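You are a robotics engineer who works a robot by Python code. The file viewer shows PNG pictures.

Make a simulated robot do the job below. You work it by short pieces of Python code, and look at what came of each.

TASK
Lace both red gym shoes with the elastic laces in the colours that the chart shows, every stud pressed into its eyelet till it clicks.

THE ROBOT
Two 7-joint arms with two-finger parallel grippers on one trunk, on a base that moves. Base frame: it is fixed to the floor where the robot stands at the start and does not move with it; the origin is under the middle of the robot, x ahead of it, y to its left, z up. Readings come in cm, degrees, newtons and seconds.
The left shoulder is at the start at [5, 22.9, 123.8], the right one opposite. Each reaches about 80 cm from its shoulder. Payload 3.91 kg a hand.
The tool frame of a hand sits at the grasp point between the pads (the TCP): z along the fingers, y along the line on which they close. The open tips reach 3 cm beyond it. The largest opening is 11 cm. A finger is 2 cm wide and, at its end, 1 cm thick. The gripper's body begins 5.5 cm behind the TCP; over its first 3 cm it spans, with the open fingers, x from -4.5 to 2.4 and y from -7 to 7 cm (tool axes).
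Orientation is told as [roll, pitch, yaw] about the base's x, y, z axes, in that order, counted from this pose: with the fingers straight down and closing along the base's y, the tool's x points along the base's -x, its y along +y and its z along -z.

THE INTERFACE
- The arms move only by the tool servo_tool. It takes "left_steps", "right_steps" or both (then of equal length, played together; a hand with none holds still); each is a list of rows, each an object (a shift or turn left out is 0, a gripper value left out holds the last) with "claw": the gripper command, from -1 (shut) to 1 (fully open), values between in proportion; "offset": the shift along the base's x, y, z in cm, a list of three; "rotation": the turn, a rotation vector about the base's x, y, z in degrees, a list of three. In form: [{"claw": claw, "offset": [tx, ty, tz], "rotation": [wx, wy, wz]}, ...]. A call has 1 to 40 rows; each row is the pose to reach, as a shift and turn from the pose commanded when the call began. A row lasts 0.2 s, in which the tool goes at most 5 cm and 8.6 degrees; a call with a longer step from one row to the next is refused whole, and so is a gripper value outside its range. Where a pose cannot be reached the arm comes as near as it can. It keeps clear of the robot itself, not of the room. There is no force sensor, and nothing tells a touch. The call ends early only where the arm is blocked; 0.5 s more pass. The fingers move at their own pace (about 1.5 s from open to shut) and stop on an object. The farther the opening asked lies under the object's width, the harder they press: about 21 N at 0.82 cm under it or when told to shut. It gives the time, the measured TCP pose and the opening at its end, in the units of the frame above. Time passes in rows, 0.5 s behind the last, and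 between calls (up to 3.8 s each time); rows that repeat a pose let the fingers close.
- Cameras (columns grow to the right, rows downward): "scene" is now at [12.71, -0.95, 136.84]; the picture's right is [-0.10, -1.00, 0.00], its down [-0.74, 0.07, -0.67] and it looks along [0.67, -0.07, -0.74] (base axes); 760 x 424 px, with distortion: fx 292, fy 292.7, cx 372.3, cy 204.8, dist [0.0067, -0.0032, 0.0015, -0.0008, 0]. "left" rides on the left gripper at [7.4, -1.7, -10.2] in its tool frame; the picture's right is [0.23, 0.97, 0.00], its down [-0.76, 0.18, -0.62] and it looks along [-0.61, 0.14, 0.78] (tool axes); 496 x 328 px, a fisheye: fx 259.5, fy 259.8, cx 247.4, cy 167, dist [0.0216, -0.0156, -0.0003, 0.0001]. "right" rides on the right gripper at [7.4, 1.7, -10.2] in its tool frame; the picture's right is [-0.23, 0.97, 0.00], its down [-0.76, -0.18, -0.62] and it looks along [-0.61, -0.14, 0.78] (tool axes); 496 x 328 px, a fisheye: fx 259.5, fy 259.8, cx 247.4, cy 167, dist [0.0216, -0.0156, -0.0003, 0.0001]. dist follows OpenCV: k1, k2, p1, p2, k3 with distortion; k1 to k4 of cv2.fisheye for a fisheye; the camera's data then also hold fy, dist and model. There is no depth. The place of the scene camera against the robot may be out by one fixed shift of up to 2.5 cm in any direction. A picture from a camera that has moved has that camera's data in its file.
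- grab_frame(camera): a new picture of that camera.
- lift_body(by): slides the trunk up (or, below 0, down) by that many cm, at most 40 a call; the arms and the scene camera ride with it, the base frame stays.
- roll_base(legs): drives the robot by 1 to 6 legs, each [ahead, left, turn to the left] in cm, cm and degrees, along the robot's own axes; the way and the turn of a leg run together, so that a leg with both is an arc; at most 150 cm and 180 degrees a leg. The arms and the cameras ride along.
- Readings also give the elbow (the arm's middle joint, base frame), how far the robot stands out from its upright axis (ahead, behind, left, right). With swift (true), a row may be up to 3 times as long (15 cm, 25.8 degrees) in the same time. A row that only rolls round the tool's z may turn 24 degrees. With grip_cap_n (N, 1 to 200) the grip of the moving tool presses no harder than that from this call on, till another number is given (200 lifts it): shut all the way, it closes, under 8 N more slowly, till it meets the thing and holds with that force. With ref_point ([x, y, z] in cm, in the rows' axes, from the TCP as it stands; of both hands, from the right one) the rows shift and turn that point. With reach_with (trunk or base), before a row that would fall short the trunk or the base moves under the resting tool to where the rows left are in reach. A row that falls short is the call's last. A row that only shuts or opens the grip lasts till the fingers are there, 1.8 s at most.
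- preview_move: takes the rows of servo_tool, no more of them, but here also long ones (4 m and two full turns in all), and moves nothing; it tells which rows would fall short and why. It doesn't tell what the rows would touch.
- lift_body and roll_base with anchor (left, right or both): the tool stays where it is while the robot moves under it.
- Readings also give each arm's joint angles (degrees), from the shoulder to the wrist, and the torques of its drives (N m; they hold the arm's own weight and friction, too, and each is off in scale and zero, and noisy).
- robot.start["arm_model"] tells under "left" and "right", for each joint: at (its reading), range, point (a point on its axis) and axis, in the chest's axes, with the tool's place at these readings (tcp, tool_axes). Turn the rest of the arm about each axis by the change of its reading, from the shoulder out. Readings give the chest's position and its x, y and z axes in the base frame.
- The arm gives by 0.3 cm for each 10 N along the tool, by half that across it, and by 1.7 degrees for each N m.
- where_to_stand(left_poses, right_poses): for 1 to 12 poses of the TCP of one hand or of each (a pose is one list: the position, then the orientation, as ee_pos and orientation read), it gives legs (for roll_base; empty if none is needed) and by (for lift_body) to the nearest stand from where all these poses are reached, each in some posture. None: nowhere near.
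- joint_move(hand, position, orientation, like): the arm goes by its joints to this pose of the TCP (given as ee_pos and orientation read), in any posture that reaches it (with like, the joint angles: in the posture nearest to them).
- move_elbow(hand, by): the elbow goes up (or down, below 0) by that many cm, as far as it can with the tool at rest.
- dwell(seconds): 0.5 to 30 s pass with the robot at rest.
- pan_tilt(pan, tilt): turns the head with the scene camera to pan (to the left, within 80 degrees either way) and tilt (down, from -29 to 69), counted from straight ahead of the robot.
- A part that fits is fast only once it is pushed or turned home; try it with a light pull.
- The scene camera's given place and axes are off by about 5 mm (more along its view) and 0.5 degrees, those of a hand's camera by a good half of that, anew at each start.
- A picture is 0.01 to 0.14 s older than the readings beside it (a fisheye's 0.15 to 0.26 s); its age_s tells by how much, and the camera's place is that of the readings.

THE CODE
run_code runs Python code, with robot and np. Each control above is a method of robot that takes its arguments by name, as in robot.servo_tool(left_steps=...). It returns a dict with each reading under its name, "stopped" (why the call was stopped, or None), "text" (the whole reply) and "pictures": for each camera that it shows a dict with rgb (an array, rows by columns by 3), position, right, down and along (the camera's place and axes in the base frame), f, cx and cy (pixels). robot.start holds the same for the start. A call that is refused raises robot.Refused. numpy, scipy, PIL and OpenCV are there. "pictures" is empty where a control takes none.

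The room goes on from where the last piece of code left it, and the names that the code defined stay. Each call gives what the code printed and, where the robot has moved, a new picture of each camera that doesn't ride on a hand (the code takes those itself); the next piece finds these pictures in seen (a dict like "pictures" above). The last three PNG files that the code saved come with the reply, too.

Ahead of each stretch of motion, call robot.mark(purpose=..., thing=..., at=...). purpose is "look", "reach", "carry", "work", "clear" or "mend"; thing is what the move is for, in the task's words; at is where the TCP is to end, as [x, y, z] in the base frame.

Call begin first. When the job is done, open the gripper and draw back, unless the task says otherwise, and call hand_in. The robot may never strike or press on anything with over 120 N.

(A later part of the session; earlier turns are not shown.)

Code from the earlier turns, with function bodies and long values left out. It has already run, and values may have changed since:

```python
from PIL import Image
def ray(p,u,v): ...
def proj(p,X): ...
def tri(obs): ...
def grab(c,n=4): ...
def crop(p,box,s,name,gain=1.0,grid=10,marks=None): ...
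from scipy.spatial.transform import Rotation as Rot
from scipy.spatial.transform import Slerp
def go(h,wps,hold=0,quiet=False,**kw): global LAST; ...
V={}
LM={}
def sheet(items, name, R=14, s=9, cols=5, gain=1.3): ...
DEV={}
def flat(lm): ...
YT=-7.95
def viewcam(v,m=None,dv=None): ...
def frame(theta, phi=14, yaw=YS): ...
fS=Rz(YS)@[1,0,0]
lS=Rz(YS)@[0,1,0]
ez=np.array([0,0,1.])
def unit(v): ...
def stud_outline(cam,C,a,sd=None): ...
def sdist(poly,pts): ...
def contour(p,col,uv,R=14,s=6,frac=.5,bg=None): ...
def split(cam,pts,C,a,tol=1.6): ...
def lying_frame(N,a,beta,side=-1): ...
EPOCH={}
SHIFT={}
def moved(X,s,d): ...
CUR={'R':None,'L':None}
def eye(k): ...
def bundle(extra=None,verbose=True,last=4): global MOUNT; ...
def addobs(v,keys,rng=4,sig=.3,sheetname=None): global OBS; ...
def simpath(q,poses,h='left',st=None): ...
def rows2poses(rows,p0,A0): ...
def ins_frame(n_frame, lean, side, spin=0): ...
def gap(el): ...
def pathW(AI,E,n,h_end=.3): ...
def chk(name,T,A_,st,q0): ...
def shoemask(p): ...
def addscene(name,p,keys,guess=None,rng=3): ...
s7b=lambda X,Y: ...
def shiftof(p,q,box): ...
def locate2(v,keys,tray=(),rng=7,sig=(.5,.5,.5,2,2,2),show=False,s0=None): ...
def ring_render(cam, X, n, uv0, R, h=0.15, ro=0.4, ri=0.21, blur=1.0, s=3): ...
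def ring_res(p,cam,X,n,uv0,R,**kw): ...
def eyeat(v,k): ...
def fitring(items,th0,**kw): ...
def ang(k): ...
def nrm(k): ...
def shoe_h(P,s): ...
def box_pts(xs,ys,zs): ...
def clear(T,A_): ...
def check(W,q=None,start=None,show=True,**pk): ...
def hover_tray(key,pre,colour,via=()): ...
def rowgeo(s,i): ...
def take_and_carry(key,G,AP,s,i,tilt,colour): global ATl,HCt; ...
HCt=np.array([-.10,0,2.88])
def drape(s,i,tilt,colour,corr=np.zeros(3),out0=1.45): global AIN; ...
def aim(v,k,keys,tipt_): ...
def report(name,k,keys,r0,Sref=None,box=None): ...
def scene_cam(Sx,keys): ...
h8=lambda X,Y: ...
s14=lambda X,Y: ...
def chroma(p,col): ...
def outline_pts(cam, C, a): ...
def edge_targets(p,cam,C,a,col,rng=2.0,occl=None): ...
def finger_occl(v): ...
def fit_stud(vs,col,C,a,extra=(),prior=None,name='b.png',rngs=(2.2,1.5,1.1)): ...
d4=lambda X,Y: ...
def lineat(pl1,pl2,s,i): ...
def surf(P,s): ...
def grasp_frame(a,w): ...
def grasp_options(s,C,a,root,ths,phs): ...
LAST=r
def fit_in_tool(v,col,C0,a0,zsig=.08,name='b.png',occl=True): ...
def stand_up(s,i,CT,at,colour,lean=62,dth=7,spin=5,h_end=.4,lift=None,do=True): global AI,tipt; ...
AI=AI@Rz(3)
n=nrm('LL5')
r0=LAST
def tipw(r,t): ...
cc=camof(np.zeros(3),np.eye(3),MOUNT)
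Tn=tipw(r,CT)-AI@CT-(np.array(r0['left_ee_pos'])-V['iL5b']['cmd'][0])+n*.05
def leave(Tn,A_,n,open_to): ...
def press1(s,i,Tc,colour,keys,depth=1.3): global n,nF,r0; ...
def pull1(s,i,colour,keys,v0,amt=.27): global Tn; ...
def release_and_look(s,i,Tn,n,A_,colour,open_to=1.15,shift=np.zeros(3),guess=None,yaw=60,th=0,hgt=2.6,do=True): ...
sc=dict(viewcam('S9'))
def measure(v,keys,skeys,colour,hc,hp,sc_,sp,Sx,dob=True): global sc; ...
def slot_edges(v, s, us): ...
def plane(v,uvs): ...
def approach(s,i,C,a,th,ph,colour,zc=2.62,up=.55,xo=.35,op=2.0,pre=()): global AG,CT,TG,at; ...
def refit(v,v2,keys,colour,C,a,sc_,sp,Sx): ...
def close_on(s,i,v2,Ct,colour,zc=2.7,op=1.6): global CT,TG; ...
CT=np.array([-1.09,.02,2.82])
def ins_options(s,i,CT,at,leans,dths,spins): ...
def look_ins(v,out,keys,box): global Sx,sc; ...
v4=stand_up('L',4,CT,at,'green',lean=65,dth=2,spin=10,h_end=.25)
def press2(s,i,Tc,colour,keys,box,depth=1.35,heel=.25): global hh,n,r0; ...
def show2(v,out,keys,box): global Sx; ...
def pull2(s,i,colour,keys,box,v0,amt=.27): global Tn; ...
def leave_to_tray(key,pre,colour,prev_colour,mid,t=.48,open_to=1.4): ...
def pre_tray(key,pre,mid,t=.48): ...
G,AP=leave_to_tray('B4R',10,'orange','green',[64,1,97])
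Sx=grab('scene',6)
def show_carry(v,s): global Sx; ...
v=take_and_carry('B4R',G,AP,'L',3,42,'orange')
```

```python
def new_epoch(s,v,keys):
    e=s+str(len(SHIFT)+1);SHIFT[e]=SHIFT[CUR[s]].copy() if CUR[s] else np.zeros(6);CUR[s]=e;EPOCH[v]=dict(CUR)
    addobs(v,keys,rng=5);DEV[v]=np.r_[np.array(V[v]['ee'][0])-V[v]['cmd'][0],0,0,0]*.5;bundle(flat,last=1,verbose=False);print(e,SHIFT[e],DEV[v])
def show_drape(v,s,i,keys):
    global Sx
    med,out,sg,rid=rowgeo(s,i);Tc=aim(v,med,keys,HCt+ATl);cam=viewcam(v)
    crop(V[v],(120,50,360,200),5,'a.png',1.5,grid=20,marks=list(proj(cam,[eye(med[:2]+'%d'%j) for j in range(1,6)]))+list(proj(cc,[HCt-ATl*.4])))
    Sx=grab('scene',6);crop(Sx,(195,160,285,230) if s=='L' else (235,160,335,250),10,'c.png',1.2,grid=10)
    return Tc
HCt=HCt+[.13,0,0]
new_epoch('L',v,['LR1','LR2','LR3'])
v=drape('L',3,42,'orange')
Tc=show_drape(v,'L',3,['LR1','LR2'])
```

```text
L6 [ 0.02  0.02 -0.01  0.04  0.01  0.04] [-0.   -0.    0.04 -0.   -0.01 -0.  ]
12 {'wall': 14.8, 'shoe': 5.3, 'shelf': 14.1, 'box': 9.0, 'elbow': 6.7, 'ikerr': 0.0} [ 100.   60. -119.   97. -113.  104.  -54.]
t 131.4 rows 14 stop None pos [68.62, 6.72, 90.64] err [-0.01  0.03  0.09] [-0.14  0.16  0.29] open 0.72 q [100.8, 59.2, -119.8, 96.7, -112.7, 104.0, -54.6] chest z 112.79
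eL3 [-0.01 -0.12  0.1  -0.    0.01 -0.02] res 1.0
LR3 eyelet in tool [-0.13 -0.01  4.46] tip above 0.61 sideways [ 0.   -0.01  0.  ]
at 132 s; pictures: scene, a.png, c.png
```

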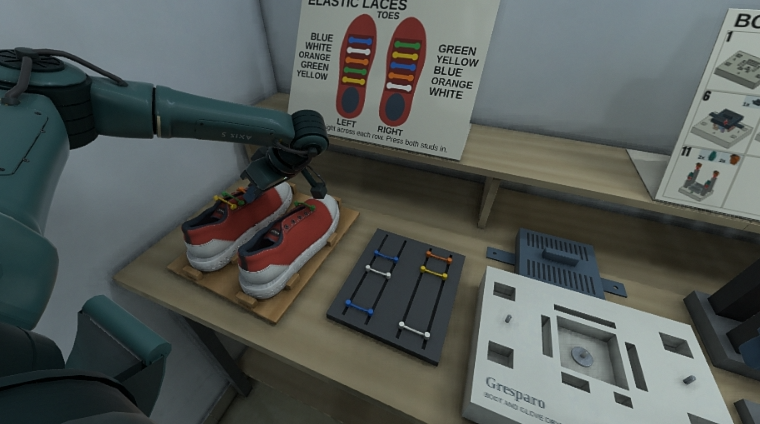

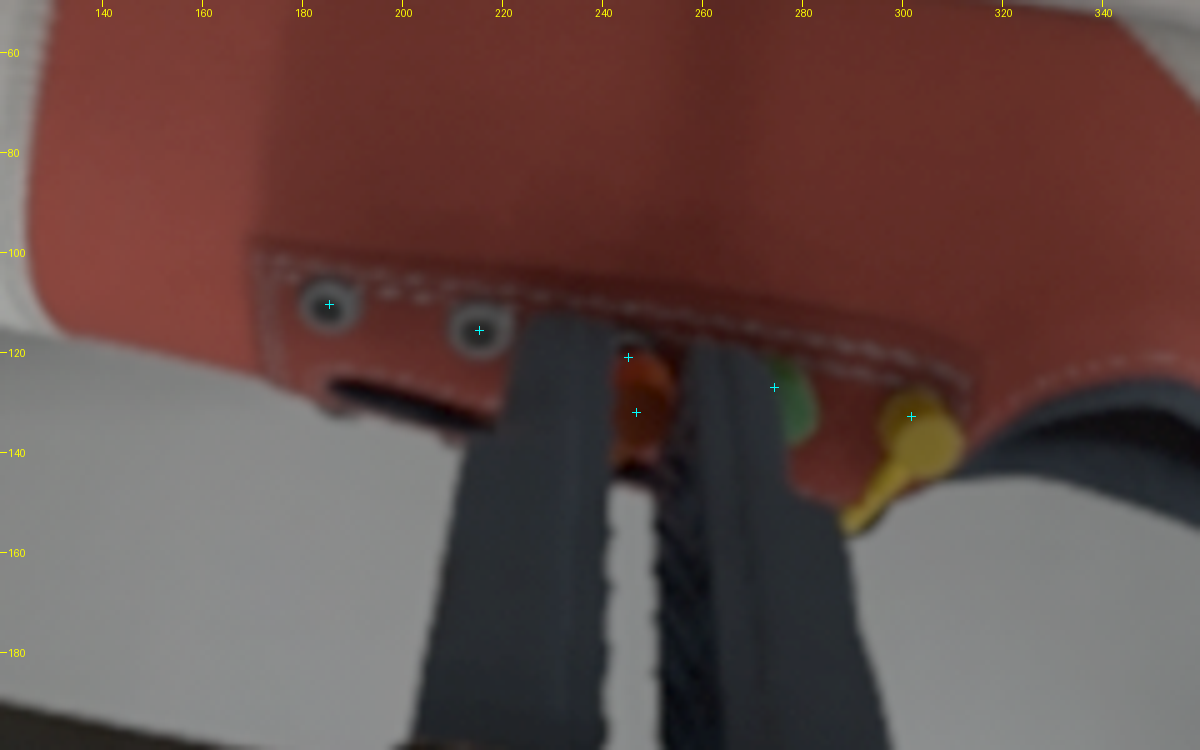

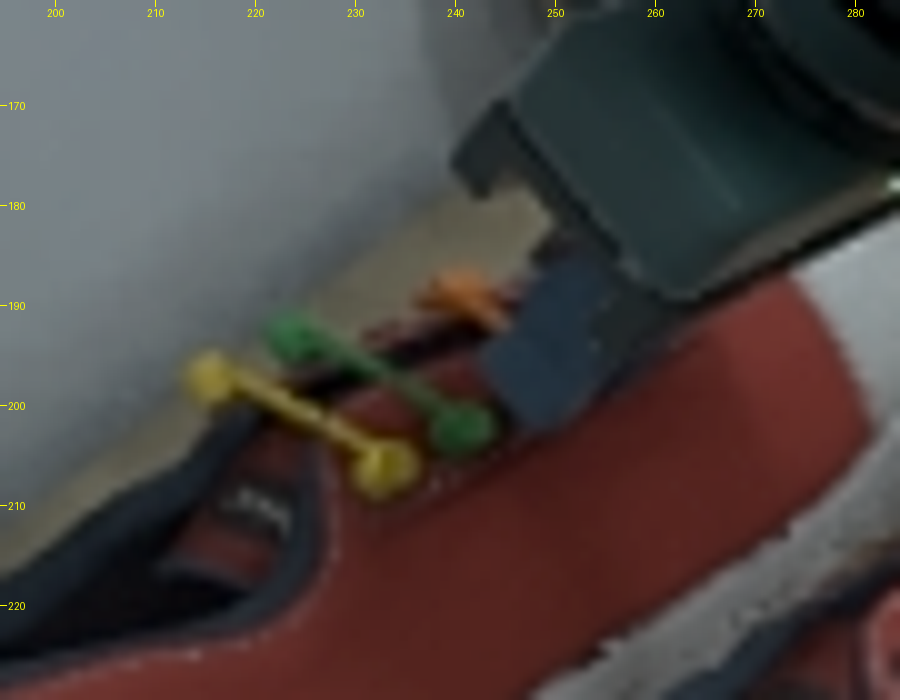

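```python
r,Et=press1('L',3,Tc,'orange',['LR1','LR2'],depth=1.5)
```

```text
t 133.6 rows 6 stop None pos [68.76, 7.81, 89.93] err [ 0.14 -0.45  0.78] [-0.3   0.3   0.36] open 0.73 q [99.9, 60.2, -120.2, 95.5, -113.7, 102.2, -56.0] chest z 112.78
pLR3 F axial 15.5 F [  5.49  11.63 -10.33] open 0.73 eyelet in tool [-0.11 -0.01  3.55] read err [ 0.14 -0.45  0.78] dev [-0.04 -1.05  0.85 -0.    0.05 -0.03]
at 134 s; pictures: scene, a.png
```

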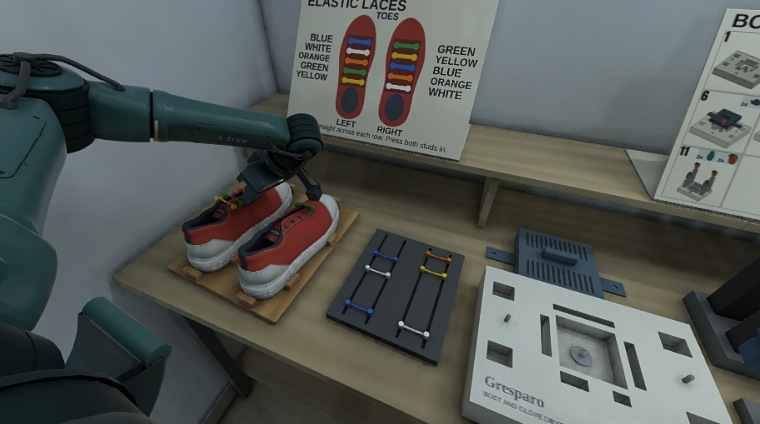

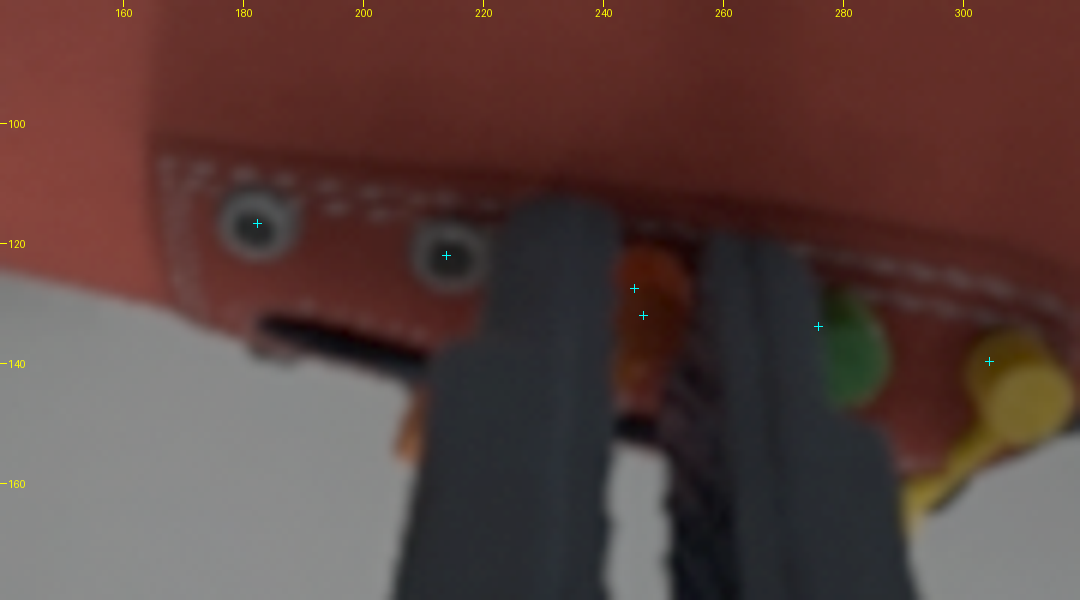

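```python
S0_=grab('scene',4)
r,Et=pull1('L',3,'orange',['LR1','LR2'],'eL3')
Sx=grab('scene',6)
def pair(Sa,Sb,box,name='c.png',s=12):
    a_=crop(Sa,box,s,name,1.3,grid=5);b_=crop(Sb,box,s,name,1.3,grid=5);im=Image.new('RGB',(a_.width*2,a_.height));im.paste(a_,(0,0));im.paste(b_,(a_.width,0));im.save(name)
pair(S0_,Sx,(205,175,265,220))
```

```text
t 134.7 rows 4 stop None pos [68.83, 7.83, 90.01] err [0.06 0.27 0.01] [-0.27  0.37  0.42] open 0.72 q [100.1, 60.1, -120.0, 95.7, -113.6, 102.7, -55.8] chest z 112.93
uLR3 F axial -1.6 F [2.   0.26 3.09] open 0.72 eyelet in tool [-0.14 -0.02  3.62] read err [0.06 0.27 0.01] dev [-0.2  -0.42  0.03 -0.    0.1  -0.04]
at 135 s; pictures: scene, a.png, c.png
```

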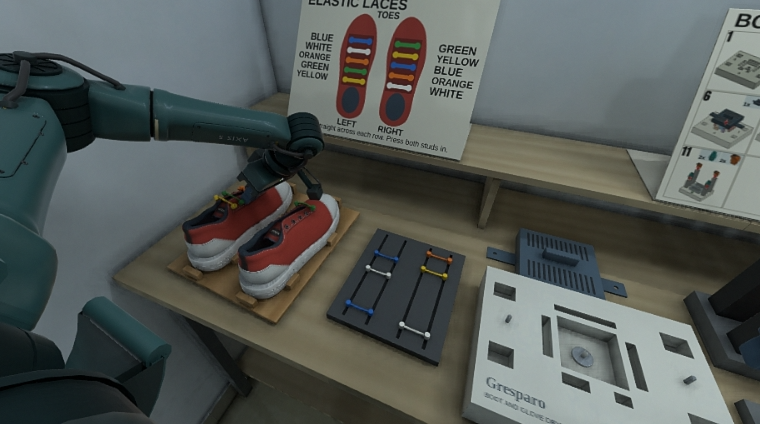

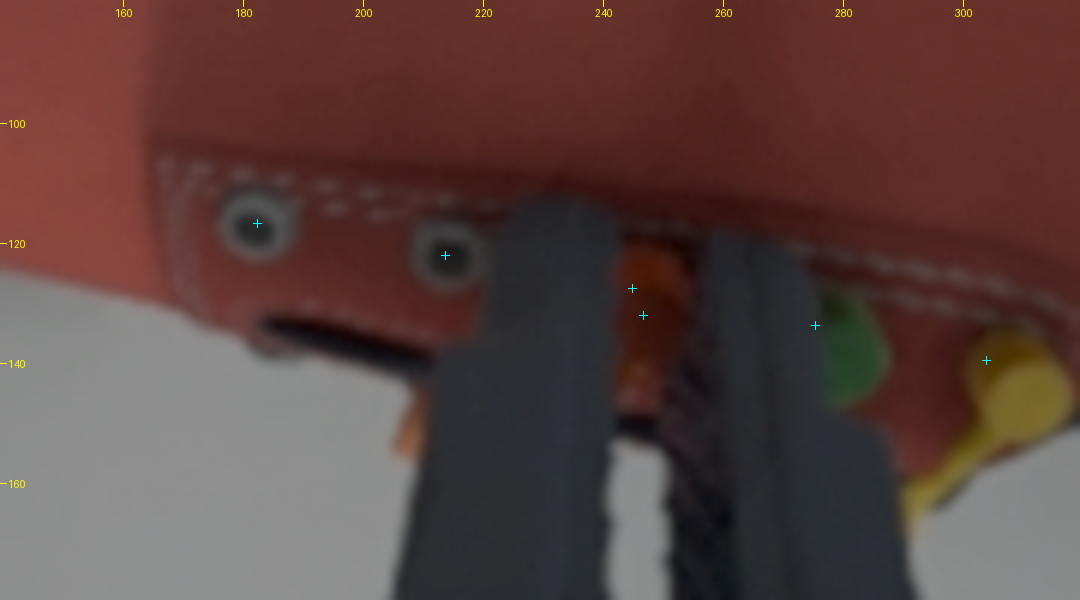

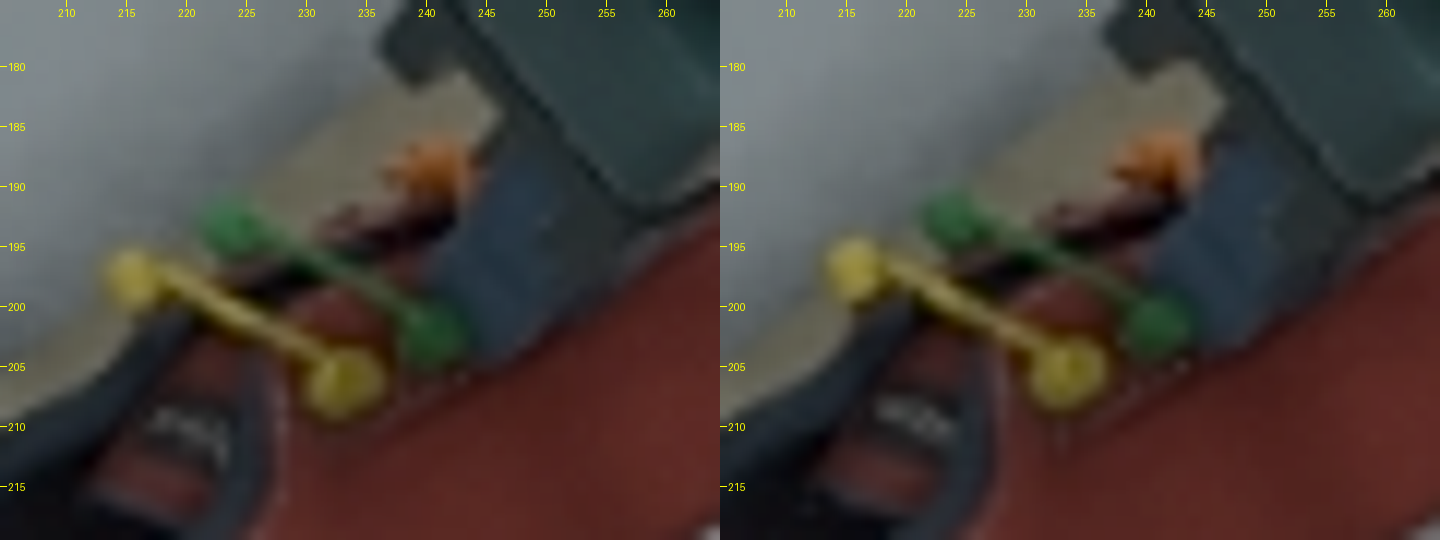

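```python
def scam(refs):
    # scene camera shifted so that seated stud heads (key, u, v) match
    c_=dict(viewcam('S9'));d=np.mean([np.array([u,w])-proj(c_,eye(k)+nrm(k)*.5)[0] for k,u,w in refs],0);c_['cx']+=d[0];c_['cy']+=d[1];return c_
def on_shoe(c_,u,w,s,h=.5):
    o,d=ray(c_,u,w);ts=np.arange(55,100,.02);P=o+np.outer(ts,d);gp=P[:,2]-surf(P,s)-h
    ok=np.where(gp<0)[0];j=ok[0] if len(ok) else gp.argmin();return P[j],gp[j]
c_=scam([('LR4',240.7,201.6),('LR5',233.3,205.6)])
med,out,sg,rid=rowgeo('L',3)
g,e=on_shoe(c_,241,187.8,'L');print(g,e,(g-rid)@fS,(g-rid)@lS)
g=rid+fS*1.6+lS*.9-ez*0.0;print(g,proj(c_,g))
v=release_and_look('L',3,Tn+n*.15,n,AIN,'orange',shift=fS*.1-AIN[:,2]*.4+ez*.2,guess=g,yaw=55,th=3)
Sx=grab('scene',8);crop(Sx,(210,170,270,215),16,'c.png',1.3,grid=5)
```

```text
[70.02 11.81 88.72] -0.003971190345453124 1.2247415234051564 0.480923890258911
[70.46 12.16 88.58] [[240.97 186.87]]
12 {'wall': 9.3, 'shoe': 5.3, 'shelf': 7.7, 'box': 9.0, 'elbow': 8.8, 'ikerr': 0.0} [  99.   68. -105.   68.  -81.   96.  -32.]
t 139.2 rows 14 stop None pos [72.28, 11.57, 93.98] err [0.06 0.03 0.14] [-0.4   0.01  0.13] open 2.4 q [100.0, 67.5, -105.2, 67.3, -80.3, 96.0, -32.8] chest z 112.58
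at 139 s; pictures: scene, a.png, c.png
```

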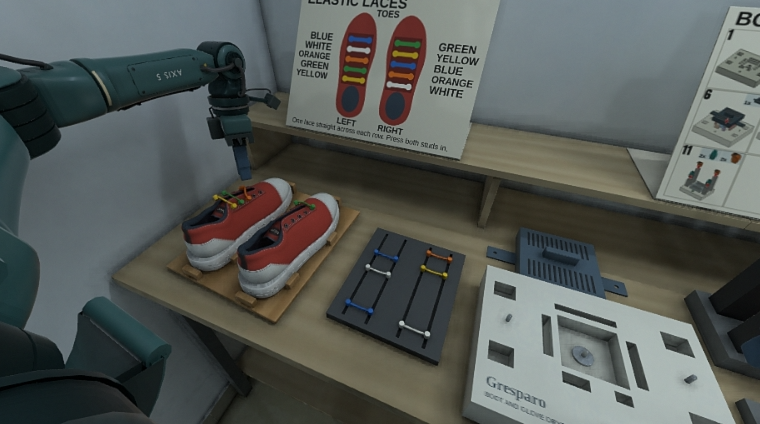

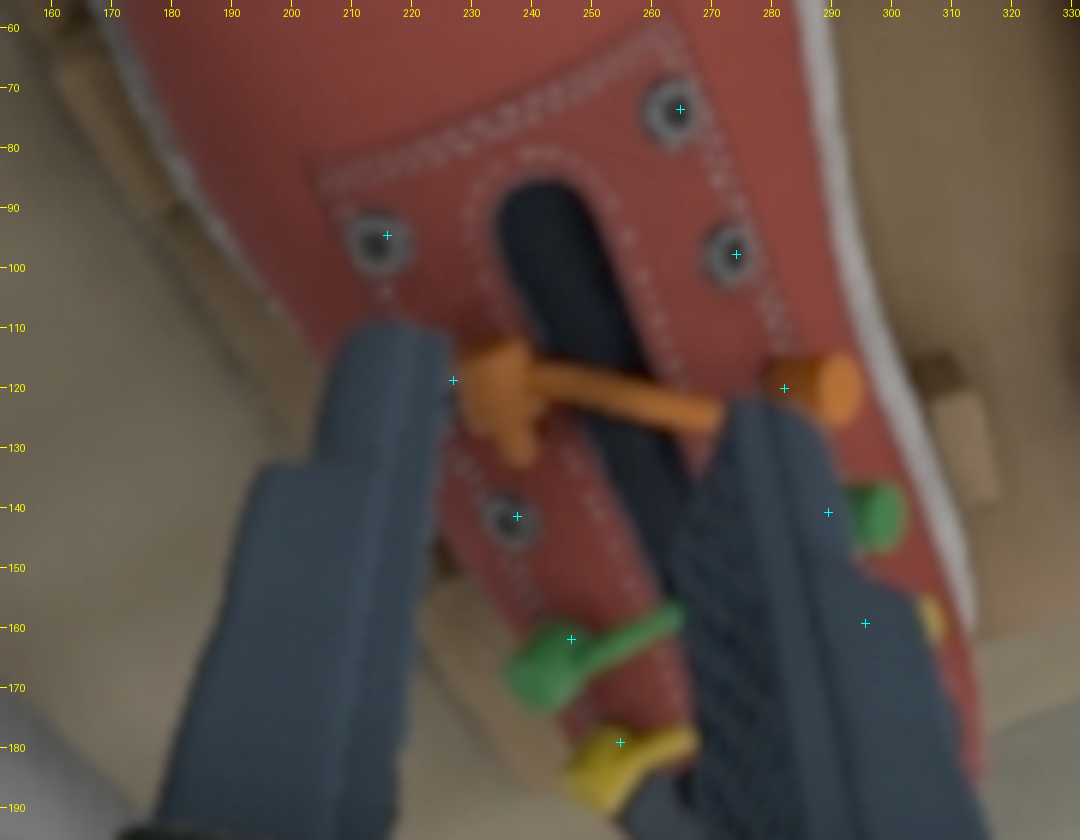

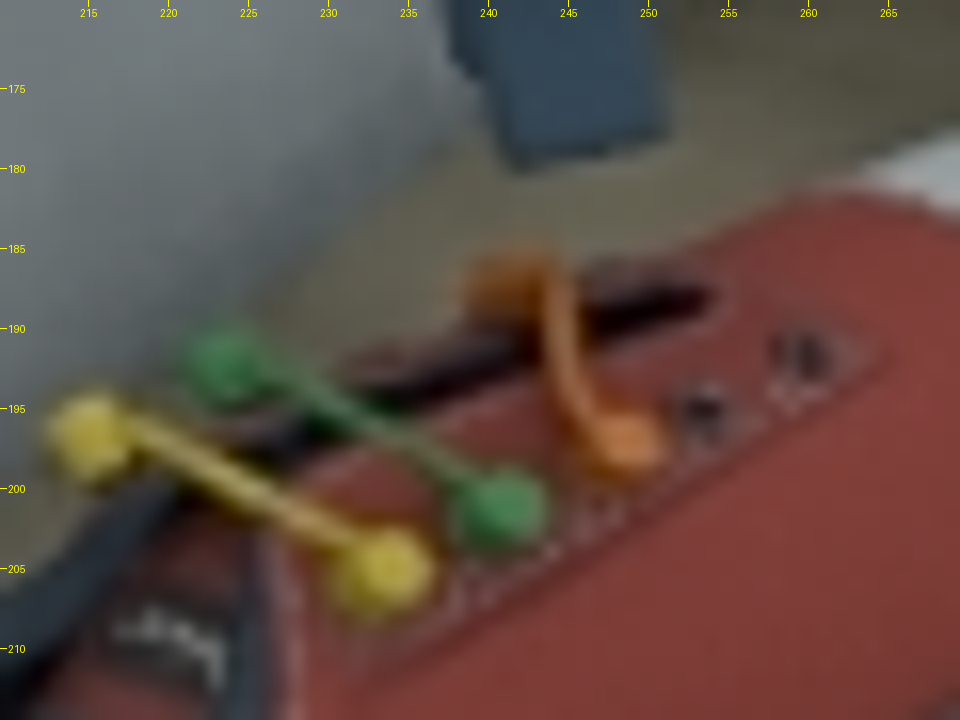

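```python
SP=[(242.4,187.2),(238.9,187.4)]
C,a=measure(v,['LL1','LL3','LR1','LR2'],['LR1','LR2'],'orange',(235,120),(238.2,131.2),SP[0],SP[1],Sx)
crop(V[v],(215,100,265,145),20,'a.png',1.5,grid=5)
crop(Sx,(232,178,256,200),40,'c.png',1.4,grid=5)
```

```text
mount [ 0.13 -0.04 -0.1  -0.2   0.28 -0.6 ] rms 0.37 {'R1': array([ 0.09, -0.15,  0.  ,  0.03,  0.  , -0.48]), 'R2': array([ 0.07, -0.04,  0.  , -0.  ,  0.01, -0.21]), 'R3': array([-0.05, -0.02, -0.01, -0.01, -0.  , -0.3 ]), 'L4': array([ 0.06,  0.05, -0.01,  0.07, -0.  ,  0.74]), 'L5': array([-0.14,  0.  ,  0.01, -0.  ,  0.01,  0.01]), 'L6': array([ 0.02,  0.02, -0.01,  0.04,  0.01,  0.04]), 'L7': array([ 0.  ,  0.09, -0.  ,  0.07, -0.  ,  0.48])}
lL3 [-0.   -0.01  0.01 -0.01  0.01 -0.01] maxres 0.11
scene shift [0.25 1.6 ] [0.55 0.2 ]
tri [71.17 12.3  88.59] [0.01, 0.01] pin [70.47 12.52 88.97] [0.04, 0.04] len 0.82 [-0.85  0.27  0.46] over surf [0.81]
stud [71.15 12.35 88.58] [-0.83  0.08  0.55] rms 1.37
at 139 s; pictures: b.png, a.png, c.png
```

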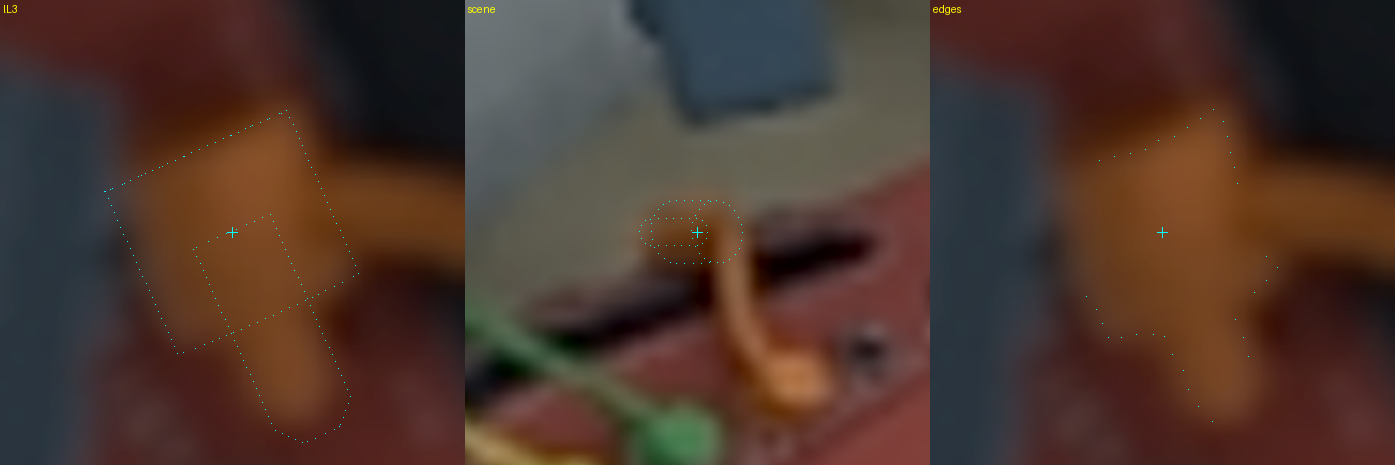

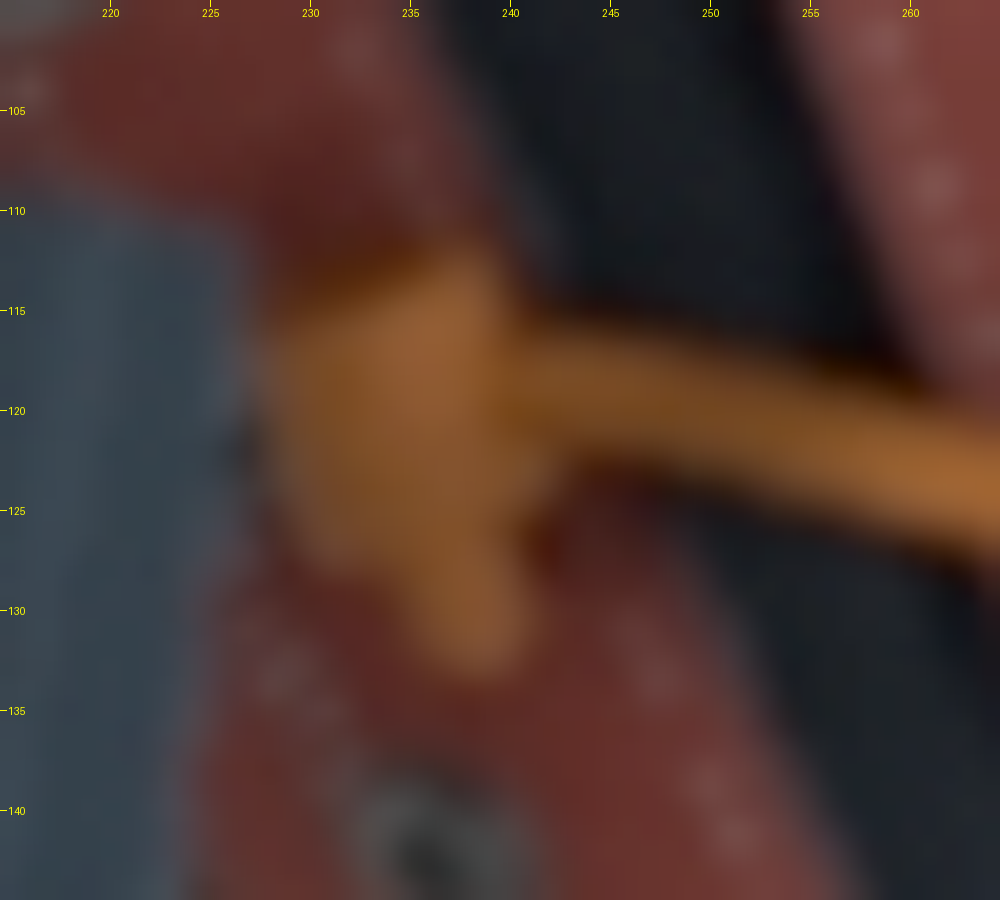

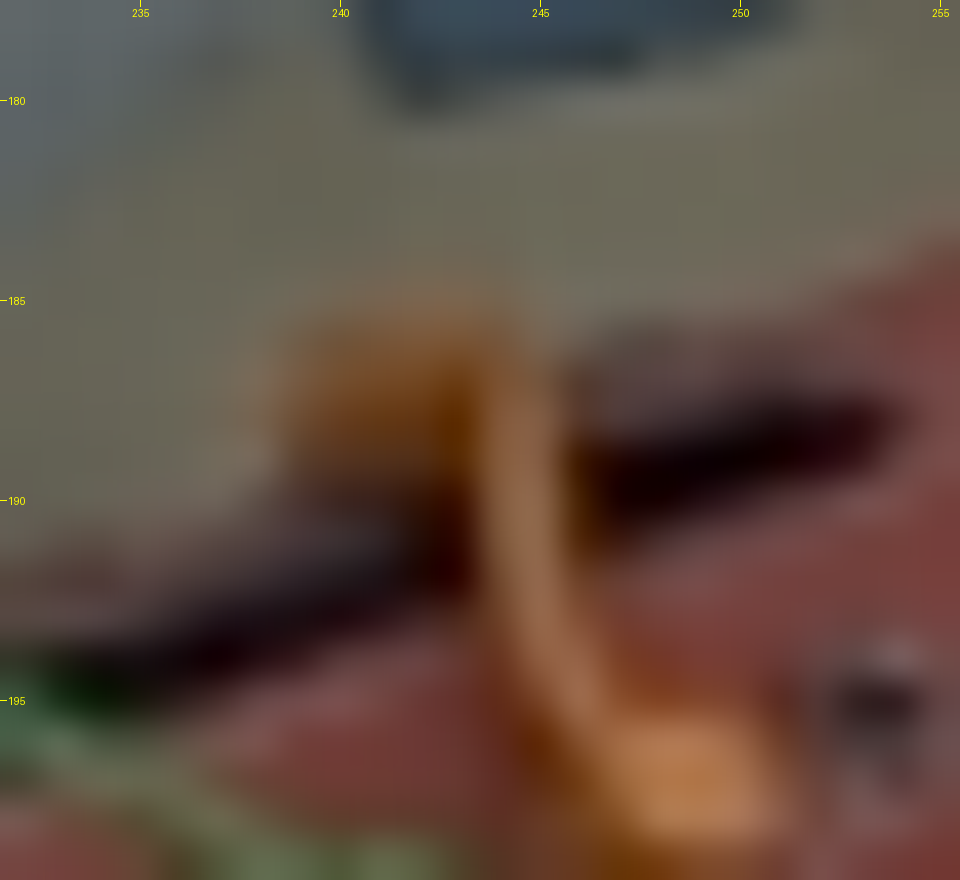

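```python
cam=viewcam(v);dv_=unit(C-cam['position']);ap=unit(a-dv_*(a@dv_));its=[];its2=[]
for t in (0,10,20):
    a_=unit(ap*np.cos(np.radians(t))+dv_*np.sin(np.radians(t)));C_=C-ap*.045*t/10
    print(t,a_)
    its.append((V[v],'t%d'%t,proj(cam,C)[0],stud_outline(cam,C_,a_)));its2.append((Sx,'t%d'%t,proj(sc,C)[0],stud_outline(sc,C_,a_)))
sheet(its+its2,'a.png',R=15,s=15,cols=3,gain=1.6)
```

```text
0 [-0.82  0.08  0.57]
10 [-0.9   0.12  0.42]
20 [-0.95  0.16  0.26]
at 139 s; pictures: a.png
```

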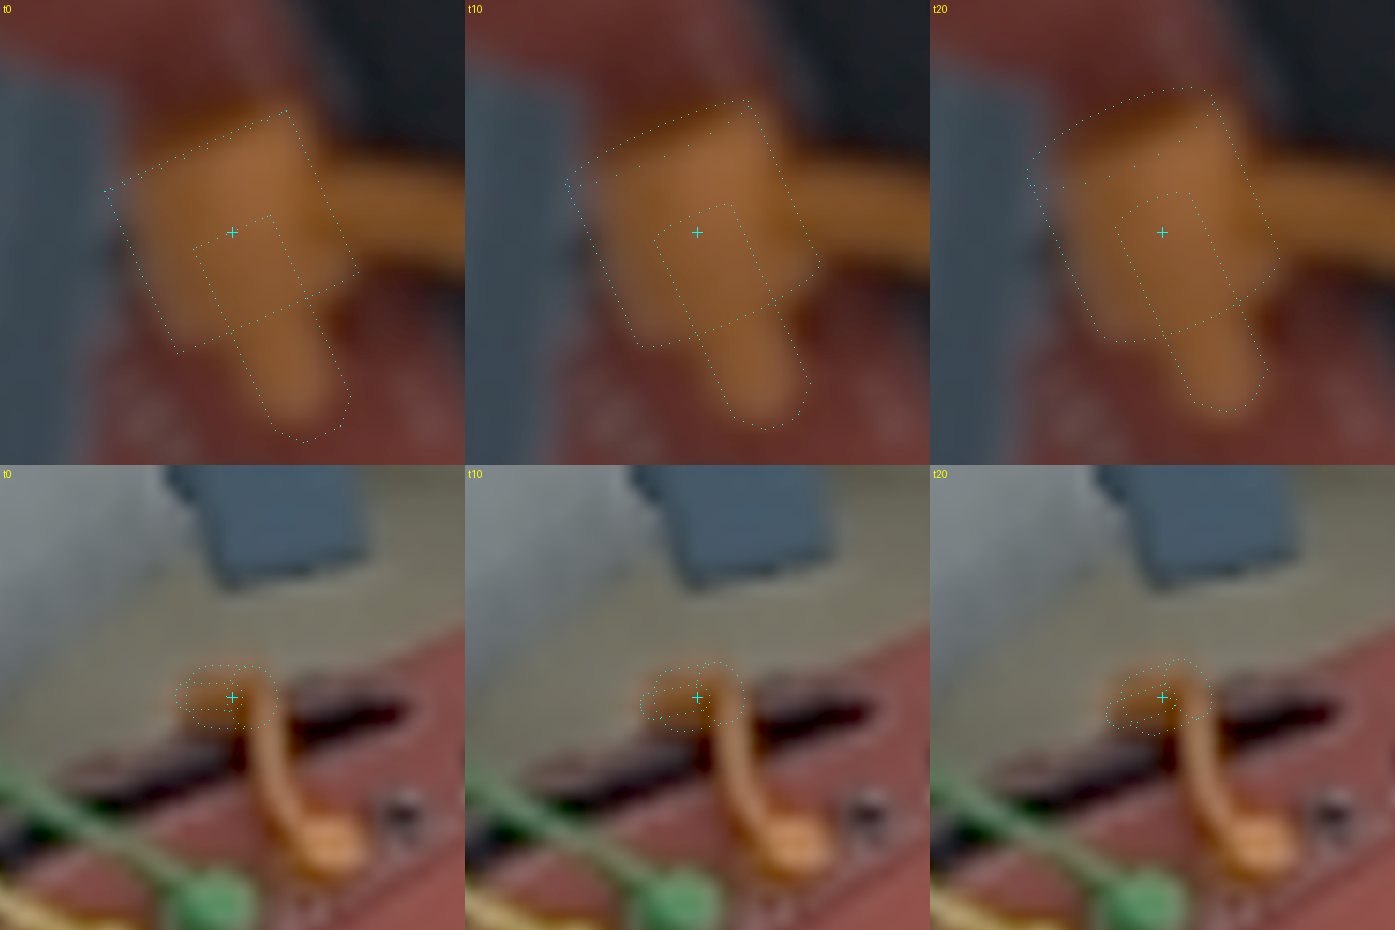

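```python
a=unit([-.91,.14,.39]);C=C-ap*.05
Q,e=tri([(cam,252,120.8),(sc,244.6,190.5)]);root=unit(Q-C);print(C,Q,e,root,(C[2]-surf(C,'L')))
grasp_options('L',C,a,root,[5,15,25],[15,22,29,36])
ins_options('L',3,np.array([-1.1,0,2.8]),unit([-1,.05,.03]),[66,70,74],[0,4],[10,18])
```

```text
[71.19 12.35 88.55] [70.41 11.34 88.47] [0.06, 0.06] [-0.61 -0.79 -0.06] [0.79]
th 5 ph 15 gamma 98 zc 2.55 root roll -20 yaw 172 wall 8.1 shelf 6.3
th 5 ph 22 gamma 91 zc 2.55 root roll -20 yaw 171 wall 8.1 shelf 4.9
th 5 ph 29 gamma 84 zc 2.80 root roll -20 yaw 171 wall 8.1 shelf 3.5
th 5 ph 36 gamma 77 zc 3.10 root roll -20 yaw 170 wall 8.2 shelf 2.1
th 15 ph 15 gamma 98 zc 2.55 root roll -31 yaw 173 wall 5.8 shelf 6.4
th 15 ph 22 gamma 91 zc 2.55 root roll -30 yaw 171 wall 5.8 shelf 5.0
th 15 ph 29 gamma 84 zc 2.75 root roll -30 yaw 170 wall 5.8 shelf 3.7
th 15 ph 36 gamma 77 zc 3.00 root roll -31 yaw 167 wall 5.7 shelf 2.4
th 25 ph 15 gamma 97 zc 2.55 root roll -41 yaw 174 wall 2.7 shelf 6.5
th 25 ph 22 gamma 91 zc 2.60 root roll -40 yaw 172 wall 2.8 shelf 5.1
th 25 ph 29 gamma 84 zc 2.85 root roll -40 yaw 169 wall 2.9 shelf 3.9
th 25 ph 36 gamma 78 zc 3.05 root roll -41 yaw 165 wall 3.0 shelf 2.9
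lean 66 dth 0 spin 10 off 22 wall 3.4 shoe 1.2 tip 0.57
lean 66 dth 0 spin 18 off 22 wall 4.7 shoe 1.5 tip 0.58
lean 66 dth 4 spin 10 off 22 wall 4.3 shoe 1.4 tip 0.53
lean 66 dth 4 spin 18 off 21 wall 5.6 shoe 1.5 tip 0.53
lean 70 dth 0 spin 10 off 18 wall 4.0 shoe 0.4 tip 0.59
lean 70 dth 0 spin 18 off 18 wall 5.4 shoe 0.9 tip 0.60
lean 70 dth 4 spin 10 off 18 wall 4.8 shoe 0.6 tip 0.54
lean 70 dth 4 spin 18 off 17 wall 6.2 shoe 0.9 tip 0.54
lean 74 dth 0 spin 10 off 15 wall 4.6 shoe -0.3 tip 0.61
lean 74 dth 0 spin 18 off 15 wall 6.0 shoe 0.3 tip 0.62
lean 74 dth 4 spin 10 off 14 wall 5.4 shoe -0.2 tip 0.56
lean 74 dth 4 spin 18 off 13 wall 6.7 shoe 0.3 tip 0.56
at 139 s; pictures: none, as the robot has not moved
```

```python
v2=approach('L',3,C,a,4,26,'orange',zc=2.7,up=.6)
Sx2=grab('scene',8);crop(Sx2,(225,170,270,205),22,'c.png',1.3,grid=5)
cam=viewcam(v2);crop(V[v2],(170,70,320,190),7,'a.png',1.5,grid=10,marks=proj(cam,[eye('L'+c_+'%d'%j) for j in range(1,6) for c_ in'LR']+[C,C+a]))
```

```text
tip gap at grasp (open) 0.08 at [-1.   -0.    0.05]
10 {'wall': 8.3, 'shoe': 9.2, 'shelf': 3.1, 'box': 9.0, 'elbow': 9.3, 'ikerr': 0.0} [  91.   49. -109.   36.  -76.  106.  -11.]
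t 141.9 rows 12 stop None pos [73.94, 12.3, 90.79] err [-0.02  0.16 -0.07] [-0.01 -0.    0.28] open 2.01 q [90.8, 49.0, -108.1, 35.1, -76.7, 106.7, -11.4] chest z 112.58
at 142 s; pictures: scene, c.png, a.png
```

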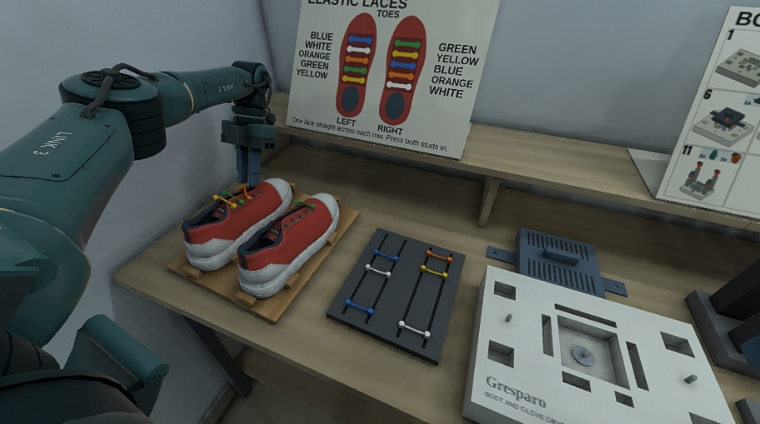

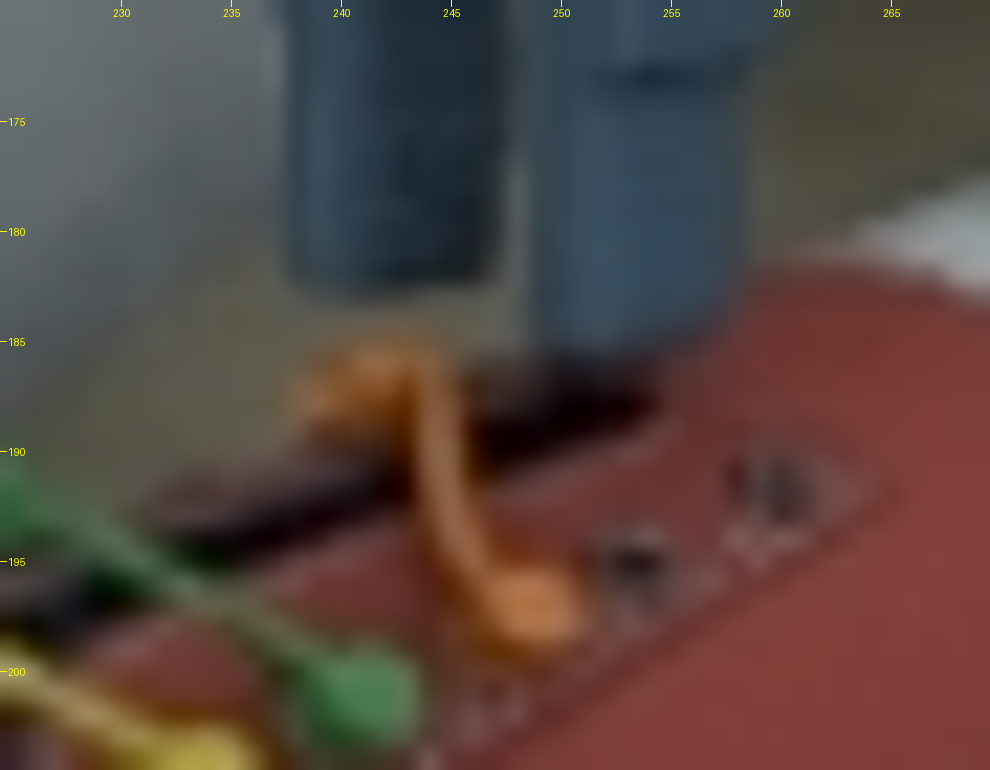

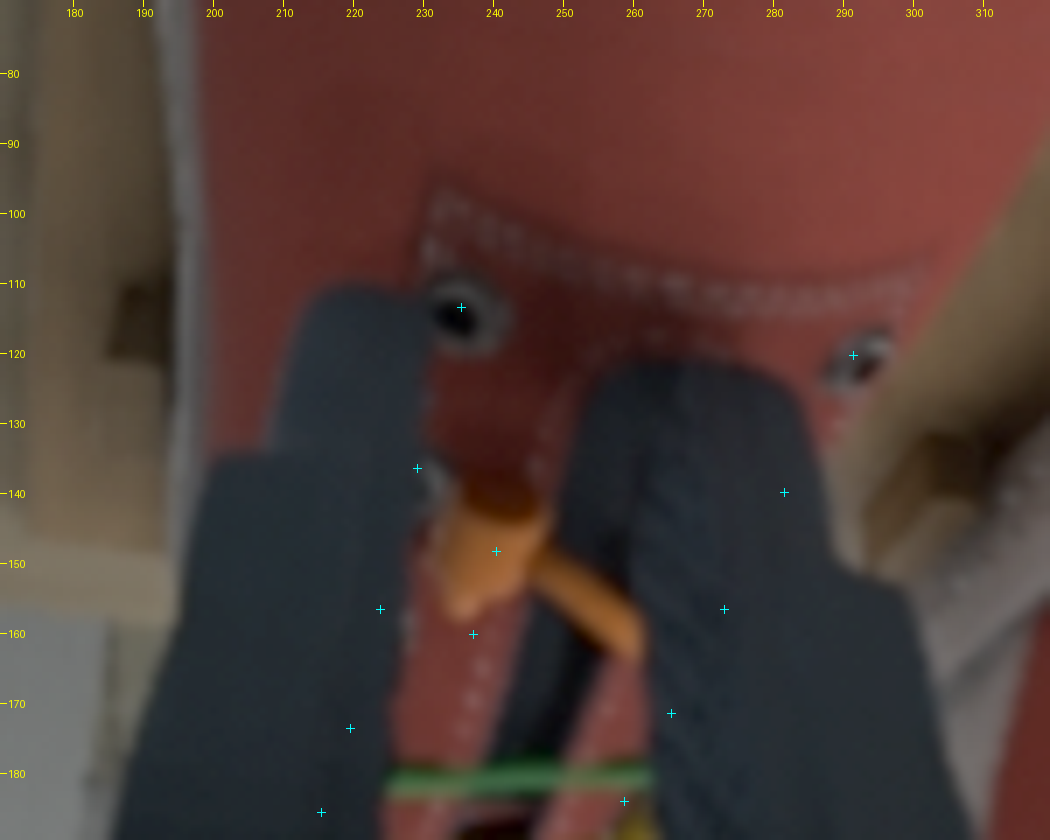

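```python
SP=[(242.2,187.3),(238.7,187.9)]
C,a=refit(v,v2,['LL1','LR1'],'orange',C+[-.1,0,-.1],a,SP[0],SP[1],Sx2)
d=DEV[v2];T_,A_=V[v2]['cmd'];o=LAST['left_opening']/2
cs=np.array([[x,y,3.] for x in(-1,1) for y in (o,o+1,-o,-o-1)])@A_.T+T_+d[:3]
crop(Sx2,(230,172,265,202),28,'c.png',1.3,grid=5,marks=proj(sc,list(cs)+[C]))
crop(V[v2],(220,128,270,170),20,'a.png',1.9,grid=5)
```

```text
mount [ 0.13 -0.05 -0.1  -0.21  0.27 -0.6 ] rms 0.38 {'R1': array([ 0.09, -0.14,  0.  ,  0.03,  0.  , -0.48]), 'R2': array([ 0.07, -0.04,  0.  , -0.  ,  0.01, -0.21]), 'R3': array([-0.05, -0.02, -0.01, -0.01, -0.  , -0.3 ]), 'L4': array([ 0.07,  0.06, -0.  ,  0.05, -0.  ,  0.79]), 'L5': array([-0.13,  0.  ,  0.01, -0.01,  0.01, -0.01]), 'L6': array([ 0.02,  0.02, -0.01,  0.03,  0.01,  0.01]), 'L7': array([-0.06,  0.07, -0.01,  0.15, -0.  ,  0.32])}
lL3 [-0.07 -0.04  0.01 -0.02  0.02 -0.03] maxres 0.16
gL3 [ 0.08  0.03  0.05 -0.   -0.01  0.02] maxres 0.28
stud [70.91 12.44 88.17] [-0.94  0.19  0.29] rms 2.83
in tool [-1.63 -0.04  3.84] [-0.99 -0.06  0.15]
at 142 s; pictures: b.png, c.png, a.png
```

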